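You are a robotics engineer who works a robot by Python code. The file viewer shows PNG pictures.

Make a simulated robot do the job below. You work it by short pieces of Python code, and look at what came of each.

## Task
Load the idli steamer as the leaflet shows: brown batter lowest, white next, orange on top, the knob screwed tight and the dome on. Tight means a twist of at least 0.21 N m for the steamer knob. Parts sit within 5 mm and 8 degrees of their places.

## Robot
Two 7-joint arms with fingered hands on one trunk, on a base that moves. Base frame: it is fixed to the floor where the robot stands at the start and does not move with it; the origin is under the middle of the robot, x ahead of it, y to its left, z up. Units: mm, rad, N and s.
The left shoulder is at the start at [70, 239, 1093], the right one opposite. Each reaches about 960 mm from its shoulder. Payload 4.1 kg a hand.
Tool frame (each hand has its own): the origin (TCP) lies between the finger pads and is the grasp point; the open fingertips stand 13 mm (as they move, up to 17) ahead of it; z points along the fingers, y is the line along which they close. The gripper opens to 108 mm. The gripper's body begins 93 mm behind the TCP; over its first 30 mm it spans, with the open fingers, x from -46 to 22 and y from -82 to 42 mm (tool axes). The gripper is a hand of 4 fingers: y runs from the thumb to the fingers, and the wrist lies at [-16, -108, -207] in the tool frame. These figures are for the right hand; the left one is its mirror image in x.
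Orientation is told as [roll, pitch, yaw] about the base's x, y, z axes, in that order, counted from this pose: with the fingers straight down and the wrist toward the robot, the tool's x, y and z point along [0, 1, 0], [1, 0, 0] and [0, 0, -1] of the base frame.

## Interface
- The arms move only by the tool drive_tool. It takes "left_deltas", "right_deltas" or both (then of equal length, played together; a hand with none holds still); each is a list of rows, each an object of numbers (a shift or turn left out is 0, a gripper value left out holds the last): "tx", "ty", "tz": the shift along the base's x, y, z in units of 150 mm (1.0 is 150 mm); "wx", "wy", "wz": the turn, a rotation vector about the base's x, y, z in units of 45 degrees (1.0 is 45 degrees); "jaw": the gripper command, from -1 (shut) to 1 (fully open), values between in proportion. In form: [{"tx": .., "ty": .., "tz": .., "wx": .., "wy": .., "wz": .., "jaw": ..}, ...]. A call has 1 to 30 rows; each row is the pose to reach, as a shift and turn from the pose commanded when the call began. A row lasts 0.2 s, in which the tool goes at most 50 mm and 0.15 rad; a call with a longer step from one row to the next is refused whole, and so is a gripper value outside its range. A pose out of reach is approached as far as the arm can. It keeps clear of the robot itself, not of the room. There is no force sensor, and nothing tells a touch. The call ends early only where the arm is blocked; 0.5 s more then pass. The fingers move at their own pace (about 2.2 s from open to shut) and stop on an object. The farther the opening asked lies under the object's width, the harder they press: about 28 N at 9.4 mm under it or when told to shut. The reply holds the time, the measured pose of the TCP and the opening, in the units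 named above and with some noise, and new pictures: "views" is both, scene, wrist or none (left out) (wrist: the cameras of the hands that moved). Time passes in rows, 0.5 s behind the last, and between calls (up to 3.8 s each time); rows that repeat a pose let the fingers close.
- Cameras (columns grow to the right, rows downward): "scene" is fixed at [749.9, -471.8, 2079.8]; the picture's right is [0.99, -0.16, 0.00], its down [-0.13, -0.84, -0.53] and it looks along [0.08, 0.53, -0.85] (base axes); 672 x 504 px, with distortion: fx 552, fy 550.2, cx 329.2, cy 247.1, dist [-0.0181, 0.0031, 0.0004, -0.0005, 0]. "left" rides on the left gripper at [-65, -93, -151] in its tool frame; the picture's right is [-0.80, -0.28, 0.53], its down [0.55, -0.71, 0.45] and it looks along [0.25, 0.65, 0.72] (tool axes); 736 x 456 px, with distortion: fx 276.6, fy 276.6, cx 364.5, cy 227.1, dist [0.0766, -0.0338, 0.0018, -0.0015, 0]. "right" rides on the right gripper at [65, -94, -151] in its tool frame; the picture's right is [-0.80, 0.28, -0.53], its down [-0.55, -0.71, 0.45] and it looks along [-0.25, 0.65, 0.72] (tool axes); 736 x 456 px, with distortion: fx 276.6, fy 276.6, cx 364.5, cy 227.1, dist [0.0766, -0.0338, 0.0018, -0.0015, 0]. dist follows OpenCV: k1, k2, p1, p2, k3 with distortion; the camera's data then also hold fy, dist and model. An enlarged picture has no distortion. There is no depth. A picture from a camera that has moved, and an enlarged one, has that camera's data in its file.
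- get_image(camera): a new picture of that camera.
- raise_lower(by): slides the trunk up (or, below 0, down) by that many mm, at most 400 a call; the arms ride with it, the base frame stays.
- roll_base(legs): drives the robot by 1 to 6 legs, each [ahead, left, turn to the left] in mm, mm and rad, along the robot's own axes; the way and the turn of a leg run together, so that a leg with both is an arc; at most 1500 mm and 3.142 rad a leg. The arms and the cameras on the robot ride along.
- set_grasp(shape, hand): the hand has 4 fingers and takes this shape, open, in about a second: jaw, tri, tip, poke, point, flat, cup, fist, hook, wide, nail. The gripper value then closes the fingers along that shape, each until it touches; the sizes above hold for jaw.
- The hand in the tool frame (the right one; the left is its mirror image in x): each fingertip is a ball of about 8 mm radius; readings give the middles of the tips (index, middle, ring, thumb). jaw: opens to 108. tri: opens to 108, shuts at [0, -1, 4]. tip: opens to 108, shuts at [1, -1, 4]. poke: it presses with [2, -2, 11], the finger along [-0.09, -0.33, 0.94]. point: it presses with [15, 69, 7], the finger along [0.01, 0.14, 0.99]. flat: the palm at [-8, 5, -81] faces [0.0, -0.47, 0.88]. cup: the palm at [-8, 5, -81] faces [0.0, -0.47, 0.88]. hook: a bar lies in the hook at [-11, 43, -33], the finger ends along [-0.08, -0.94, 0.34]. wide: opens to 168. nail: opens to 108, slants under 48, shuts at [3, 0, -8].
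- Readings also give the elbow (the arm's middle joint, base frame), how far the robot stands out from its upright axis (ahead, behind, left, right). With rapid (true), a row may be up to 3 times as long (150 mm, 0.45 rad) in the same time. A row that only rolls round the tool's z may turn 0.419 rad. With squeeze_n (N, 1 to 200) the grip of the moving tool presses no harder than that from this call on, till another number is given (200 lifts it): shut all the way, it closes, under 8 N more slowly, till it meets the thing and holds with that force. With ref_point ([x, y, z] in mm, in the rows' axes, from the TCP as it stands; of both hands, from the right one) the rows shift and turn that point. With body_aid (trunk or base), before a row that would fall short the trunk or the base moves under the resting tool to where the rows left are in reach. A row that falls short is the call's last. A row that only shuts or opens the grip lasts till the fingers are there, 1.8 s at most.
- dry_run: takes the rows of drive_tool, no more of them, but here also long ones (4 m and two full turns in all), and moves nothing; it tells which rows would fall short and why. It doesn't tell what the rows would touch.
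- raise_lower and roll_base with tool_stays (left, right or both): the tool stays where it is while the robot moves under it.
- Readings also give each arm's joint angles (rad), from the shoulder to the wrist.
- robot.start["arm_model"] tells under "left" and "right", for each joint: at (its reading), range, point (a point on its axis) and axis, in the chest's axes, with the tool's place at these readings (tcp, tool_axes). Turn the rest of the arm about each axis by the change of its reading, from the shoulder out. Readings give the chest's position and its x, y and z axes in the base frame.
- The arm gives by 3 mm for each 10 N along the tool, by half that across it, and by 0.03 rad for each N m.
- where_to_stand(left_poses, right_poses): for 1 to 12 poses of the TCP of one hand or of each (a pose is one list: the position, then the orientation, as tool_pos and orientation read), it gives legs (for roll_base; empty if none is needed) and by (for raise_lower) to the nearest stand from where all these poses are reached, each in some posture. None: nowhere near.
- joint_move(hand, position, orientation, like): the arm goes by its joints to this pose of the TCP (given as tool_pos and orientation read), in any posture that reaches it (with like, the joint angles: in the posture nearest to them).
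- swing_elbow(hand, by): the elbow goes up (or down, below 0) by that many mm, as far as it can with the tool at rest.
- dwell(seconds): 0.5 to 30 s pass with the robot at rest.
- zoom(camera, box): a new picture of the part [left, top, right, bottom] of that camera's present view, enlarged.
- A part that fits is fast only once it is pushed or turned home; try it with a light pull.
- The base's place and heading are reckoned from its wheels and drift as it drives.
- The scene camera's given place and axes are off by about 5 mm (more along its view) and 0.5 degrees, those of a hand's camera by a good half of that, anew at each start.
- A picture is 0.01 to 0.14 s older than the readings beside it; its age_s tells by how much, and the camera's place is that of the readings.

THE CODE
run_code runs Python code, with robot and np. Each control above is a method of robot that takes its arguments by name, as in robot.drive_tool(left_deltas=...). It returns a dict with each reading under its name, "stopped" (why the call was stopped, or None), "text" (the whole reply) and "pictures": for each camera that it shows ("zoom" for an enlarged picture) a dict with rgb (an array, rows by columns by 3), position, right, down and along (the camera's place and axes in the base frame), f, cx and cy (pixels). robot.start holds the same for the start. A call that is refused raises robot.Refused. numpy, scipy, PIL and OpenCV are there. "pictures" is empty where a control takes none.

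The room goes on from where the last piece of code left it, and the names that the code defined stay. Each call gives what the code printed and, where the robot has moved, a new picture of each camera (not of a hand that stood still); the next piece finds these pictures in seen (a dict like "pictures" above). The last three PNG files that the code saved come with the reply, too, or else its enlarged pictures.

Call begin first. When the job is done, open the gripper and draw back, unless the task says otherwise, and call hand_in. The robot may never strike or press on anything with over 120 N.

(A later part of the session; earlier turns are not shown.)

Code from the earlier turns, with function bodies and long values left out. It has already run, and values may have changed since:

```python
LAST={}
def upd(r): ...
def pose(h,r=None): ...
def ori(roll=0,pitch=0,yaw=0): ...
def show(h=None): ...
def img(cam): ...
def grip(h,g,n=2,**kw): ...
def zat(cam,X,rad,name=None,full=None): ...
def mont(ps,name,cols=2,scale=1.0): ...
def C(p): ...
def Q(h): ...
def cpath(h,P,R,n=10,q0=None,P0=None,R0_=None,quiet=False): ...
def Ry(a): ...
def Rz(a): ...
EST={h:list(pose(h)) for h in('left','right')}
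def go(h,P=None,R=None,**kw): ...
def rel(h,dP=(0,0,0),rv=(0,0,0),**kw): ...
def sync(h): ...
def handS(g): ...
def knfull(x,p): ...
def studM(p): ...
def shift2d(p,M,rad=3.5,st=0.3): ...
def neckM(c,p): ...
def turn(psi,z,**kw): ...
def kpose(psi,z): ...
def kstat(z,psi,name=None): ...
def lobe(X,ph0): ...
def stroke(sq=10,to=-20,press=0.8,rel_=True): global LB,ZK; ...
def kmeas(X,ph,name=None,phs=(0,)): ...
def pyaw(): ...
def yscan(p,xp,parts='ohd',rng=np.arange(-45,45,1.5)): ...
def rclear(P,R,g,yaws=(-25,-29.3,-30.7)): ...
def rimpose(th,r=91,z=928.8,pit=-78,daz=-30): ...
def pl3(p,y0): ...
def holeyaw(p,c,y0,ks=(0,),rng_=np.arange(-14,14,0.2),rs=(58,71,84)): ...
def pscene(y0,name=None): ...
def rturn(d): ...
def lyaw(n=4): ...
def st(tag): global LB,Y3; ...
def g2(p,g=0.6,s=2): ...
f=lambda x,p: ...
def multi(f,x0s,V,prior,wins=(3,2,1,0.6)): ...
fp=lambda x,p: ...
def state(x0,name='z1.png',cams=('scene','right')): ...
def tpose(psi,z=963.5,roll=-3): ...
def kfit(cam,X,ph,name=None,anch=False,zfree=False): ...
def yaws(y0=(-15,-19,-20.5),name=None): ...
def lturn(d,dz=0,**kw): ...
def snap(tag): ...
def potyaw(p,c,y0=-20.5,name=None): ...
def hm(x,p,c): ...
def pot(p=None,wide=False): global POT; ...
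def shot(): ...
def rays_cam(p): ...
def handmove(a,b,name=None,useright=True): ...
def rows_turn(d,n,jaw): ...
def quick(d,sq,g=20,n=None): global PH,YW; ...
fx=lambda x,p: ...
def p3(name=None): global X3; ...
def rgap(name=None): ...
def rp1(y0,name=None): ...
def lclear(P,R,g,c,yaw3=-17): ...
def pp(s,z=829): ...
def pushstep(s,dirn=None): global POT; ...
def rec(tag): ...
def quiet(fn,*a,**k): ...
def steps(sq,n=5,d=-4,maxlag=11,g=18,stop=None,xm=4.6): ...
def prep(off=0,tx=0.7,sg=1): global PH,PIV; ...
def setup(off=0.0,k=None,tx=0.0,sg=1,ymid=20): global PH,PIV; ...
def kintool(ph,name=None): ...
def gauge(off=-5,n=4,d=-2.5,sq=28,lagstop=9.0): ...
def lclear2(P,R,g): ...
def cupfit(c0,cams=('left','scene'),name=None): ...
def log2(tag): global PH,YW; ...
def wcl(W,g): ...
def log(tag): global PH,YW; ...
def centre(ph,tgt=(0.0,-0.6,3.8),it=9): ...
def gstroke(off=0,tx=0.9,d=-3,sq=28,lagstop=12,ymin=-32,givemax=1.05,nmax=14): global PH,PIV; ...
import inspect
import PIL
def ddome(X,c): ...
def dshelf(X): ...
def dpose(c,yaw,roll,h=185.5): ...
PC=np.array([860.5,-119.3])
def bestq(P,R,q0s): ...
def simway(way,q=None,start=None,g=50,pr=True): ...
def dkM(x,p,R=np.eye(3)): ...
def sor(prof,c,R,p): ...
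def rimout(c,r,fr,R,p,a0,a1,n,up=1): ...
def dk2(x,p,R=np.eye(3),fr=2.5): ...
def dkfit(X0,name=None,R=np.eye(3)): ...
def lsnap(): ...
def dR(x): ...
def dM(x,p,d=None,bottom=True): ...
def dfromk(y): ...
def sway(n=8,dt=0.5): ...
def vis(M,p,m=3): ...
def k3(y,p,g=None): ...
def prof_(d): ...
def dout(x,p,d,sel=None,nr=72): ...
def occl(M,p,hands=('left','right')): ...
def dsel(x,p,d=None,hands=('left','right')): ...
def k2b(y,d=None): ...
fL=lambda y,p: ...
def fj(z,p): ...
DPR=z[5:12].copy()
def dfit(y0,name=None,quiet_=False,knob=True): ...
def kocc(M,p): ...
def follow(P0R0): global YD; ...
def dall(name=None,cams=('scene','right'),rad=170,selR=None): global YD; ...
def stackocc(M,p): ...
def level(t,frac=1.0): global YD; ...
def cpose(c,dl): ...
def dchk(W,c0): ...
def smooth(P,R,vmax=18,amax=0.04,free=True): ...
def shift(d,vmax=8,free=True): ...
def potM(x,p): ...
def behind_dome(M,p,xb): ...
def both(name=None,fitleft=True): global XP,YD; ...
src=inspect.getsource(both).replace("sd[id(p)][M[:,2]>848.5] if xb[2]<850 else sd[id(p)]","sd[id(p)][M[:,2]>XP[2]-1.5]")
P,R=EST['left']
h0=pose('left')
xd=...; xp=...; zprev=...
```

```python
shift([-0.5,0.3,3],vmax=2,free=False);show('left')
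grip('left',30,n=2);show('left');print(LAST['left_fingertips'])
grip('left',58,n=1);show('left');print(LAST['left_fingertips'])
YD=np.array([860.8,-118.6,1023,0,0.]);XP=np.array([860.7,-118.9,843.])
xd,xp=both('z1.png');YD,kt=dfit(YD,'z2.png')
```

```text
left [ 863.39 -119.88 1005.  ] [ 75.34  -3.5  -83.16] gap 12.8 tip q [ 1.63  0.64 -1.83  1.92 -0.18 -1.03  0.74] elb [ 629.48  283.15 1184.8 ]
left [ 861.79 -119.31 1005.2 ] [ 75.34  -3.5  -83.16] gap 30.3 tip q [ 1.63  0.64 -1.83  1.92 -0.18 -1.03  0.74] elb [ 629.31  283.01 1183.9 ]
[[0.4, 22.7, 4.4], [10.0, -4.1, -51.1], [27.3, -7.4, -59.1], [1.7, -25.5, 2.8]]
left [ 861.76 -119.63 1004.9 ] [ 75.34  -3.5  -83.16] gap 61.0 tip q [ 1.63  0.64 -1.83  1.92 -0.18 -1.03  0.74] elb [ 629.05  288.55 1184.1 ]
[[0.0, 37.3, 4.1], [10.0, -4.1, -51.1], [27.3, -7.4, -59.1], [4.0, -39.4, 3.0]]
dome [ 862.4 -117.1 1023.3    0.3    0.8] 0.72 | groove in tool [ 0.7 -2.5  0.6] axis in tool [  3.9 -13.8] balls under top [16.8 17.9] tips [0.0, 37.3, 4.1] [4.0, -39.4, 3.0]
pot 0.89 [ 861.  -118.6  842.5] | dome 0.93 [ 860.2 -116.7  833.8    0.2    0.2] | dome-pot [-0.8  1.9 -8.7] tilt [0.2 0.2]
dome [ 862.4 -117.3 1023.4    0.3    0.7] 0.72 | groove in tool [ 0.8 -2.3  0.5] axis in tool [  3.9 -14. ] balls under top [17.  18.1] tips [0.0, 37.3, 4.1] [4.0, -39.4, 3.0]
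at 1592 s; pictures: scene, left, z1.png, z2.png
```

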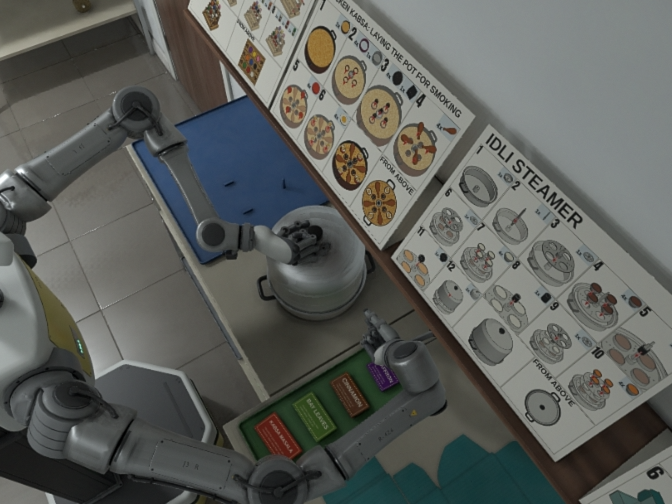

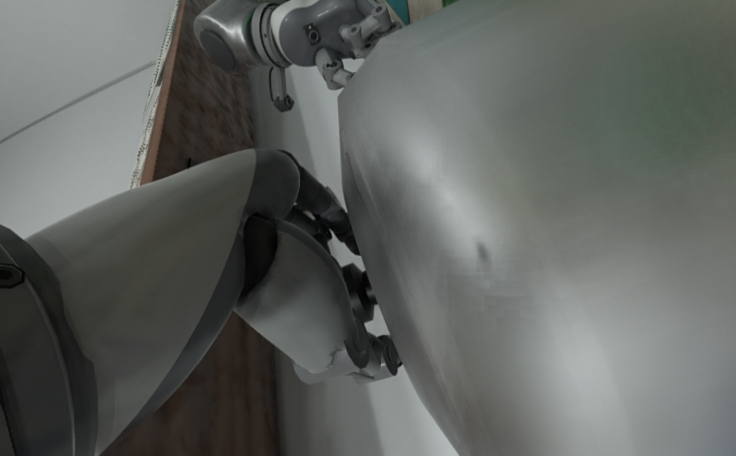

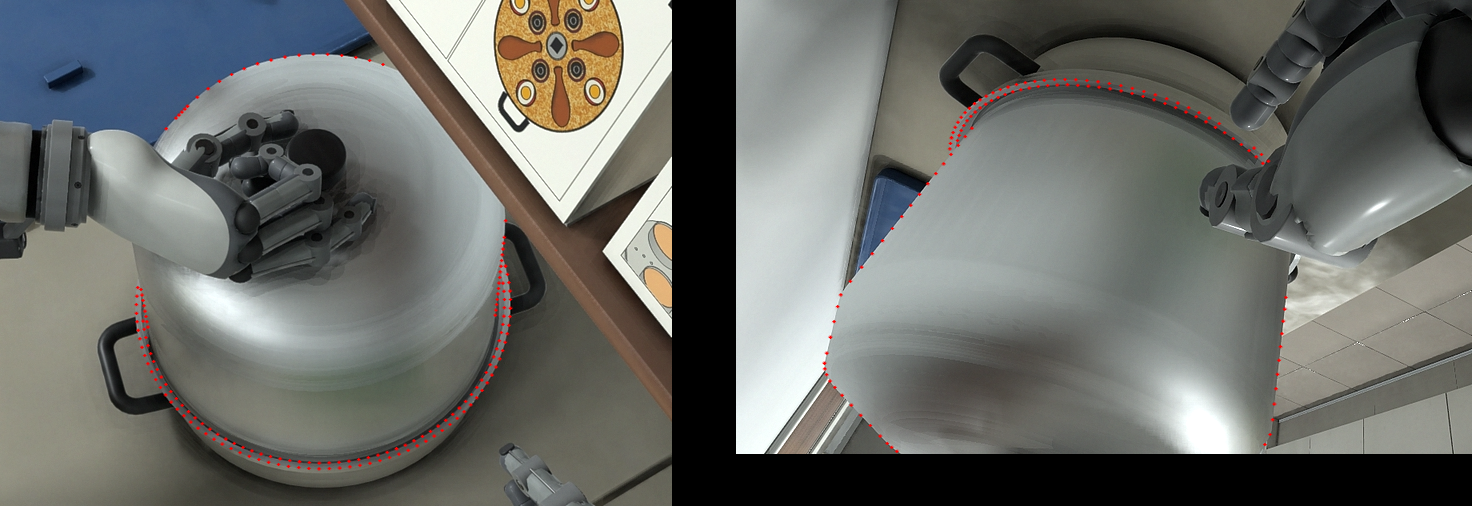

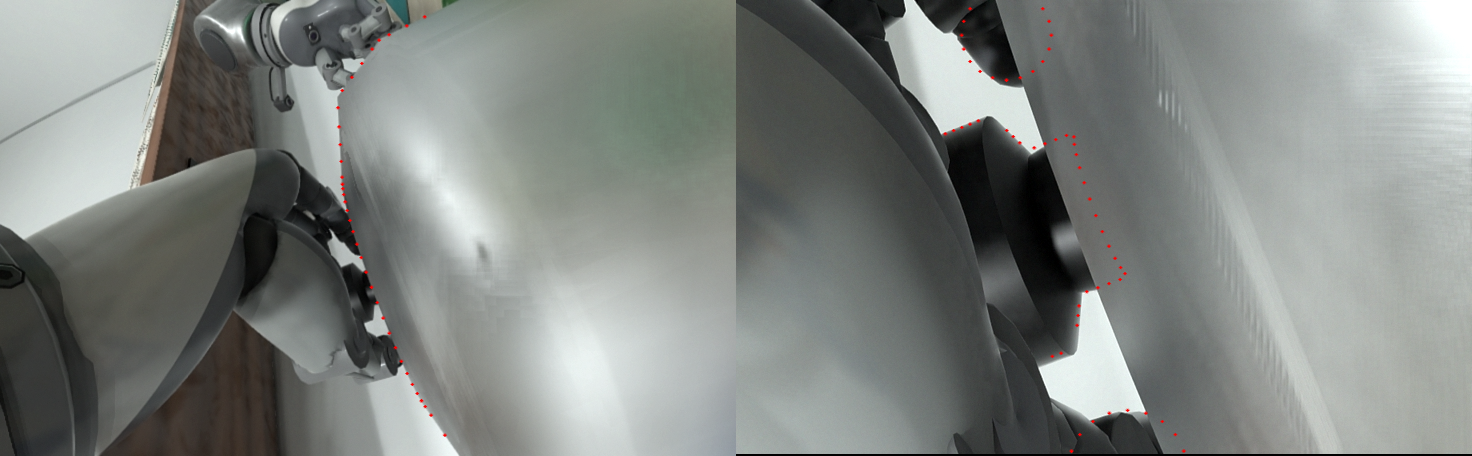

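```python
DC=np.r_[xd[:3]];sync('left');P,R=EST['left']
W=[(P+[-8,0,14],R),(P+[-70,15,45],R),(np.array([760,90,1040.]),Rz(-75)@ori(50,0,0))]
q=simway(W,g=60)
go('left',*W[0],step=6);go('left',*W[1],step=20);go('left',*W[2],step=25);show('left')
pl=C(zat('left',np.r_[PC,880],190));g2(pl,0.8,1.5).save('z1.png')
```

```text
[ 854. -120. 1019.] arm [136. 196. 167. 163.] hand shelf/dome/stack [141.  -4.  28.] e 0.000 q [ 1.65  0.66 -1.82  1.96 -0.16 -1.03  0.74] elb [ 630.  285. 1195.]
[ 792. -105. 1050.] arm [134. 211. 183. 176.] hand shelf/dome/stack [141.  10.  40.] e 0.000 q [ 1.71  0.72 -1.82  2.19 -0.1  -1.19  0.71] elb [ 620.  299. 1223.]
[ 760.   90. 1040.] arm [139. 269. 219. 239.] hand shelf/dome/stack [147.  43.  81.] e 0.000 q [ 1.8   1.3  -1.88  2.45  0.35 -0.79  0.62] elb [ 489.  467. 1279.]
left [ 761.3    91.84 1040.8 ] [ 50.02  -0.23 -75.14] gap 61.0 tip q [ 1.82  1.29 -1.9   2.46  0.34 -0.79  0.63] elb [ 484.99  470.5  1280.7 ]
at 1597 s; pictures: scene, left, z1.png
```

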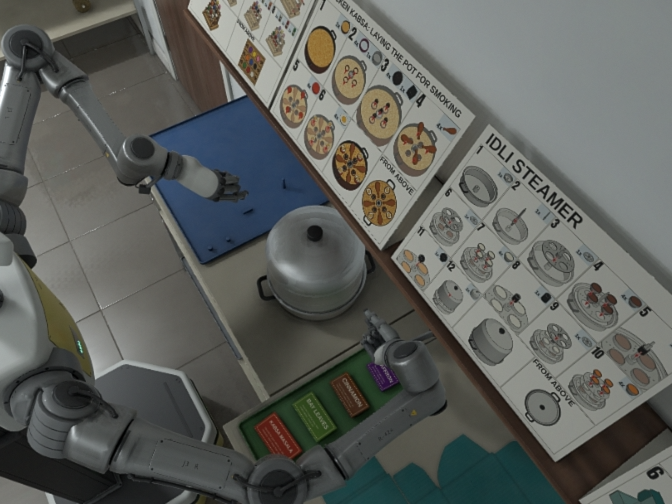

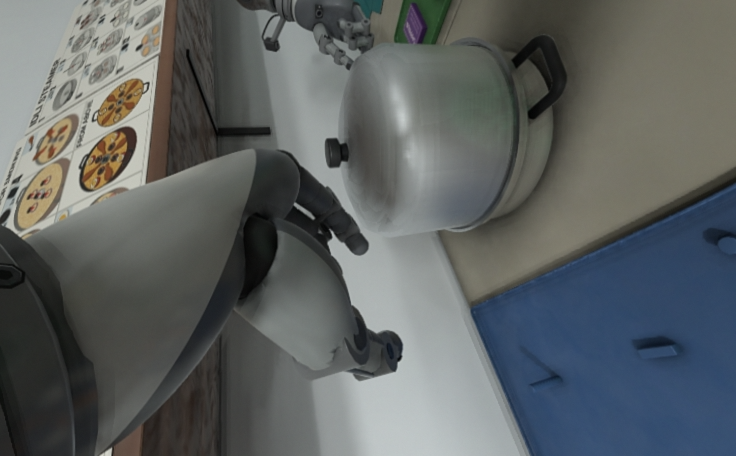

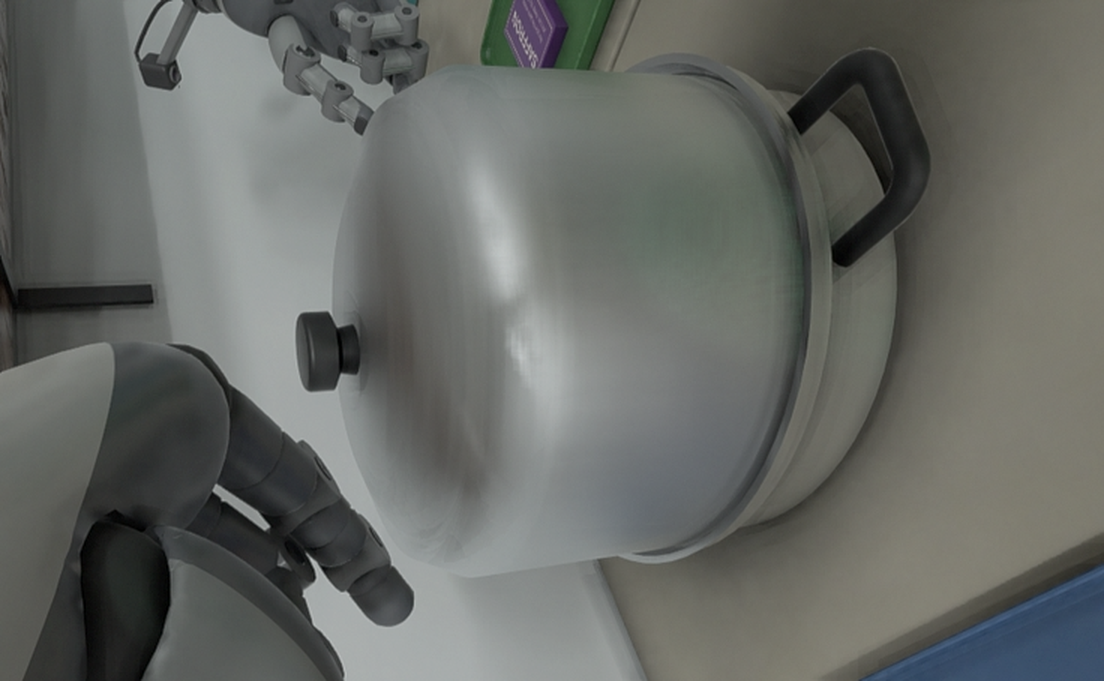

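```python
xb=np.r_[xd[:3],0,0];V=[C(zat('scene',np.r_[PC,915],165)),C(zat('right',np.r_[PC,900],150)),pl]
ims=[]
for p in V:
    sd=dsel(xb,p);M=dout(xb,p,DPR,sd);sd=sd[M[:,2]>846];M=potM(XP,p);sp=np.nonzero(vis(M,p)&~occl(M,p)&~behind_dome(M,p,xb))[0]
    s1,a=multi(lambda x,p:potM(np.r_[x,843],p)[sp],[XP[:2]+d for d in([0,0],[2,0],[-2,0],[0,2],[0,-2])],[p],[3,3],wins=(1.5,0.8,0.5))
    s2,b=multi(lambda x,p:dout(np.r_[x[:2],833.8,x[2:]],p,DPR,sd),[np.r_[xb[:2]+d,0,0] for d in([0,0],[2,0],[-2,0],[0,2],[0,-2])],[p],[3,3,1,1],wins=(2,1,0.6))
    print(p['cam'],'pot',a.round(1),'%.2f'%s1,'dome',b.round(1),'%.2f'%s2,'offset',(b[:2]-a).round(1))
print(pot())
sync('right');Pr,Rr=EST['right']
for d in ([-70,-60,40],[-100,-80,60],[-60,-40,30]):
    q,c,e=cpath('right',Pr+d,Rr);S=handS(108).copy();S[:,0]*=-1;X=Pr+d+S[:,:3]@Rr.T;print(d,'lowest hand point',(X[:,2]-S[:,3]).min().round())
print(robot.start.keys())
PIL.Image.fromarray(robot.start['pictures']['scene']['rgb']).save('z1.png')
```

```text
scene pot [ 860.4 -119. ] 0.95 dome [ 860.4 -116.7    0.2   -0.1] 0.87 offset [-0.   2.3]
right pot [ 861.1 -119.1] 0.92 dome [ 860.2 -117.     0.2   -0. ] 0.97 offset [-0.9  2.1]
left pot [ 861.1 -119.4] 0.92 dome [ 861.5 -119.3   -1.1   -0.9] 0.87 offset [0.4 0.1]
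(array([ 859.66, -120.14,  -15.51]), np.float64(0.6))
right path clear [ 61. 126.  92. 386.] ikerr 0.000 q [ 0.76  1.21 -0.56  1.2  -1.11  1.55 -1.41]
[-70, -60, 40] lowest hand point 898.0
right path clear [ 60. 129.  94. 386.] ikerr 0.000 q [ 0.69  1.3  -0.51  1.28 -1.06  1.57 -1.41]
[-100, -80, 60] lowest hand point 918.0
right path clear [ 63. 125.  91. 384.] ikerr 0.000 q [ 0.77  1.17 -0.58  1.21 -1.13  1.53 -1.39]
[-60, -40, 30] lowest hand point 888.0
dict_keys(['stopped', 'text', 'clock', 'left_tool_pos', 'left_orientation', 'left_finger_gap', 'left_shape', 'left_fingertips', 'left_joint angles', 'left_elbow', 'right_tool_pos', 'right_orientation', 'right_finger_gap', 'right_shape', 'right_fingertips', 'right_joint angles', 'right_elbow', 'trunk travel left (down, up)', 'robot x, y, heading', 'stands out', 'chest position', 'chest axes', 'pictures', 'arm_model'])
at 1597 s; pictures: z1.png
```

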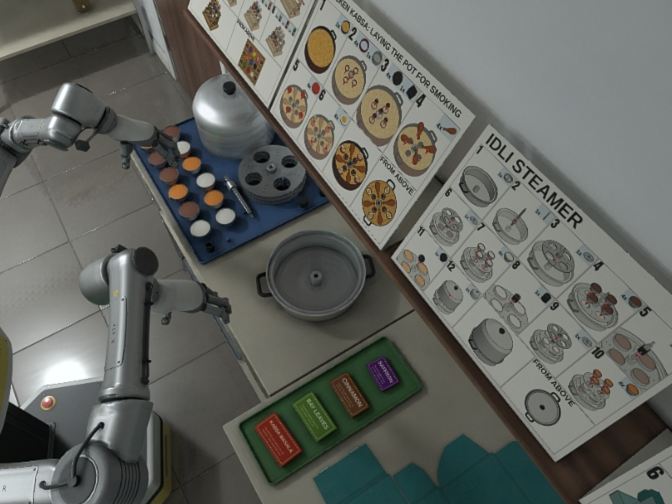

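```python
rel('right',[-100,-80,60],step=20);grip('right',108,n=1,squeeze_n=200);show('right')
sync('left');P,R=EST['left'];W=[(np.array([790,230,1030.]),R)];q=simway(W,g=108)
go('left',*W[0],step=25);grip('left',108,n=1,squeeze_n=200);show('left')
upd(robot.dwell(seconds=5))
p=C(zat('scene',np.r_[PC,915],190));sd=dsel(xb,p);M=dout(xb,p,DPR,sd);sd=sd[M[:,2]>846]
s2,b=multi(lambda x,p:dout(np.r_[x[:2],833.8,x[2:]],p,DPR,sd),[np.r_[xb[:2],0,0]],[p],[3,3,1,1],wins=(2,1,0.6));print('dome',b.round(1),round(s2,2),'pot',pot())
now=img('scene')['rgb'];a0=robot.start['pictures']['scene']['rgb']
mont([a0,now],'z1.png');g2(p,0.8,1.3).save('z2.png')
```

```text
right [ 771.56 -413.77  987.8 ] [ -0.74  77.69 -95.25] gap 105.2 tip q [ 0.68  1.3  -0.51  1.28 -1.05  1.57 -1.41] elb [ 413.73 -622.33 1072.3 ]
[ 790.  230. 1030.] arm [132. 267. 256. 442.] hand shelf/dome/stack [133.  74. 108.] e 0.000 q [ 1.77  1.6  -2.    2.31  0.35 -0.39  0.38] elb [ 390.  531. 1265.]
left [ 788.08  231.69 1028.2 ] [ 50.02  -0.23 -75.14] gap 101.2 tip q [ 1.77  1.61 -2.    2.33  0.35 -0.4   0.38] elb [ 384.73  537.07 1265.6 ]
dome [ 860.  -116.6    0.3    0. ] 0.88 pot (array([ 859.62, -120.14,  -15.43]), np.float64(0.59))
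at 1616 s; pictures: scene, right, left, z1.png, z2.png
```

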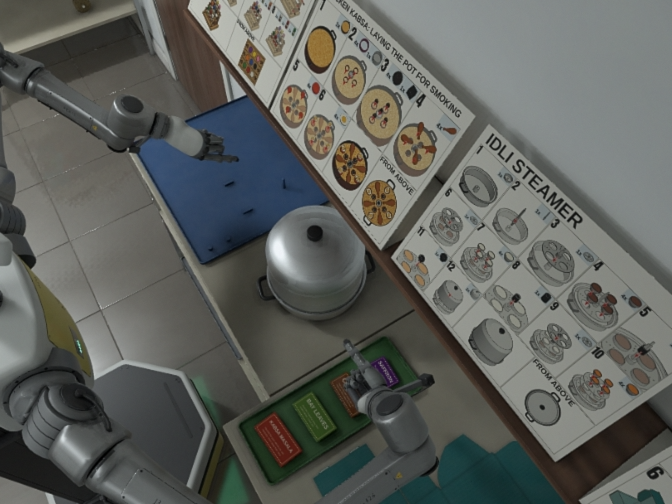

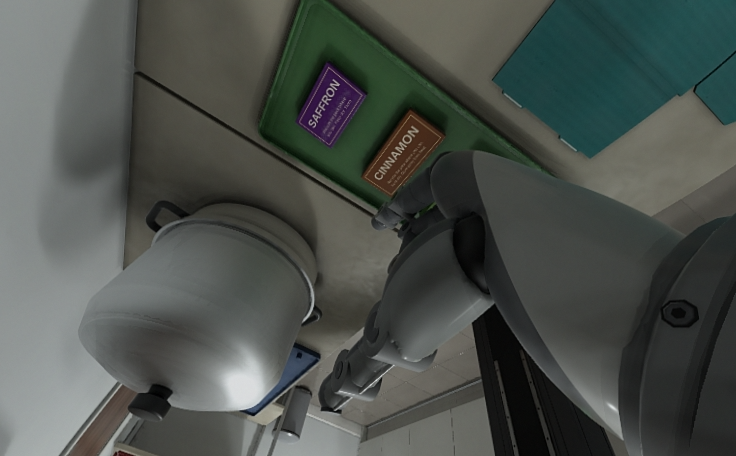

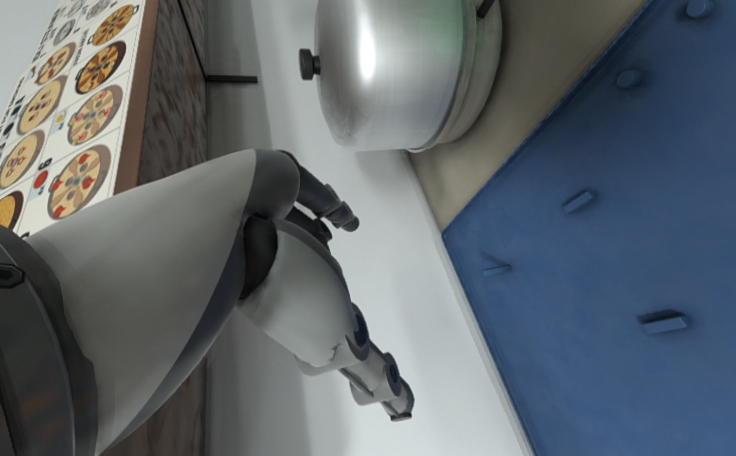

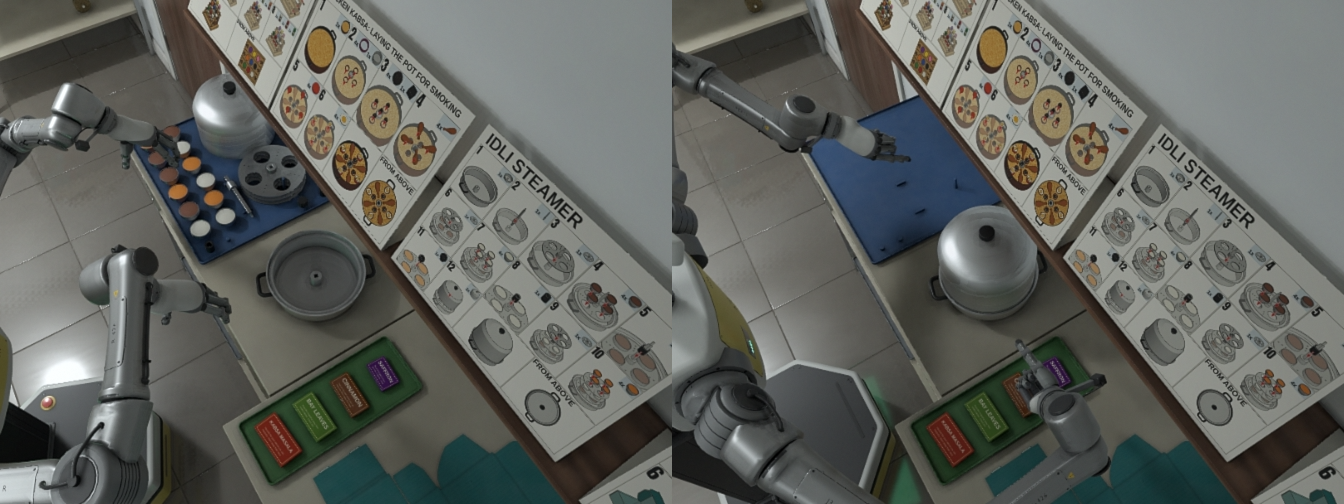

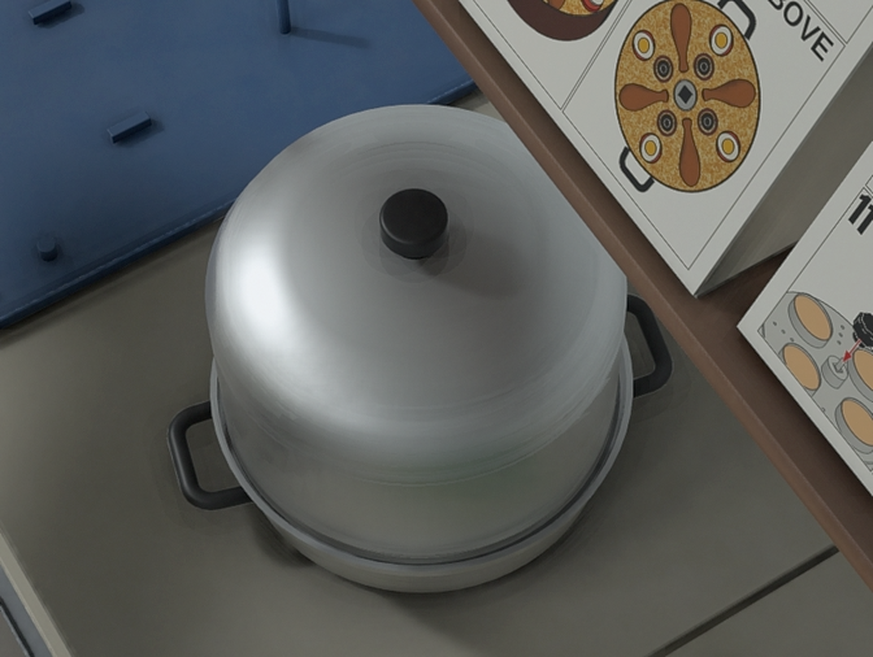

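Request:
hand_in()

```text
Handed in.
```

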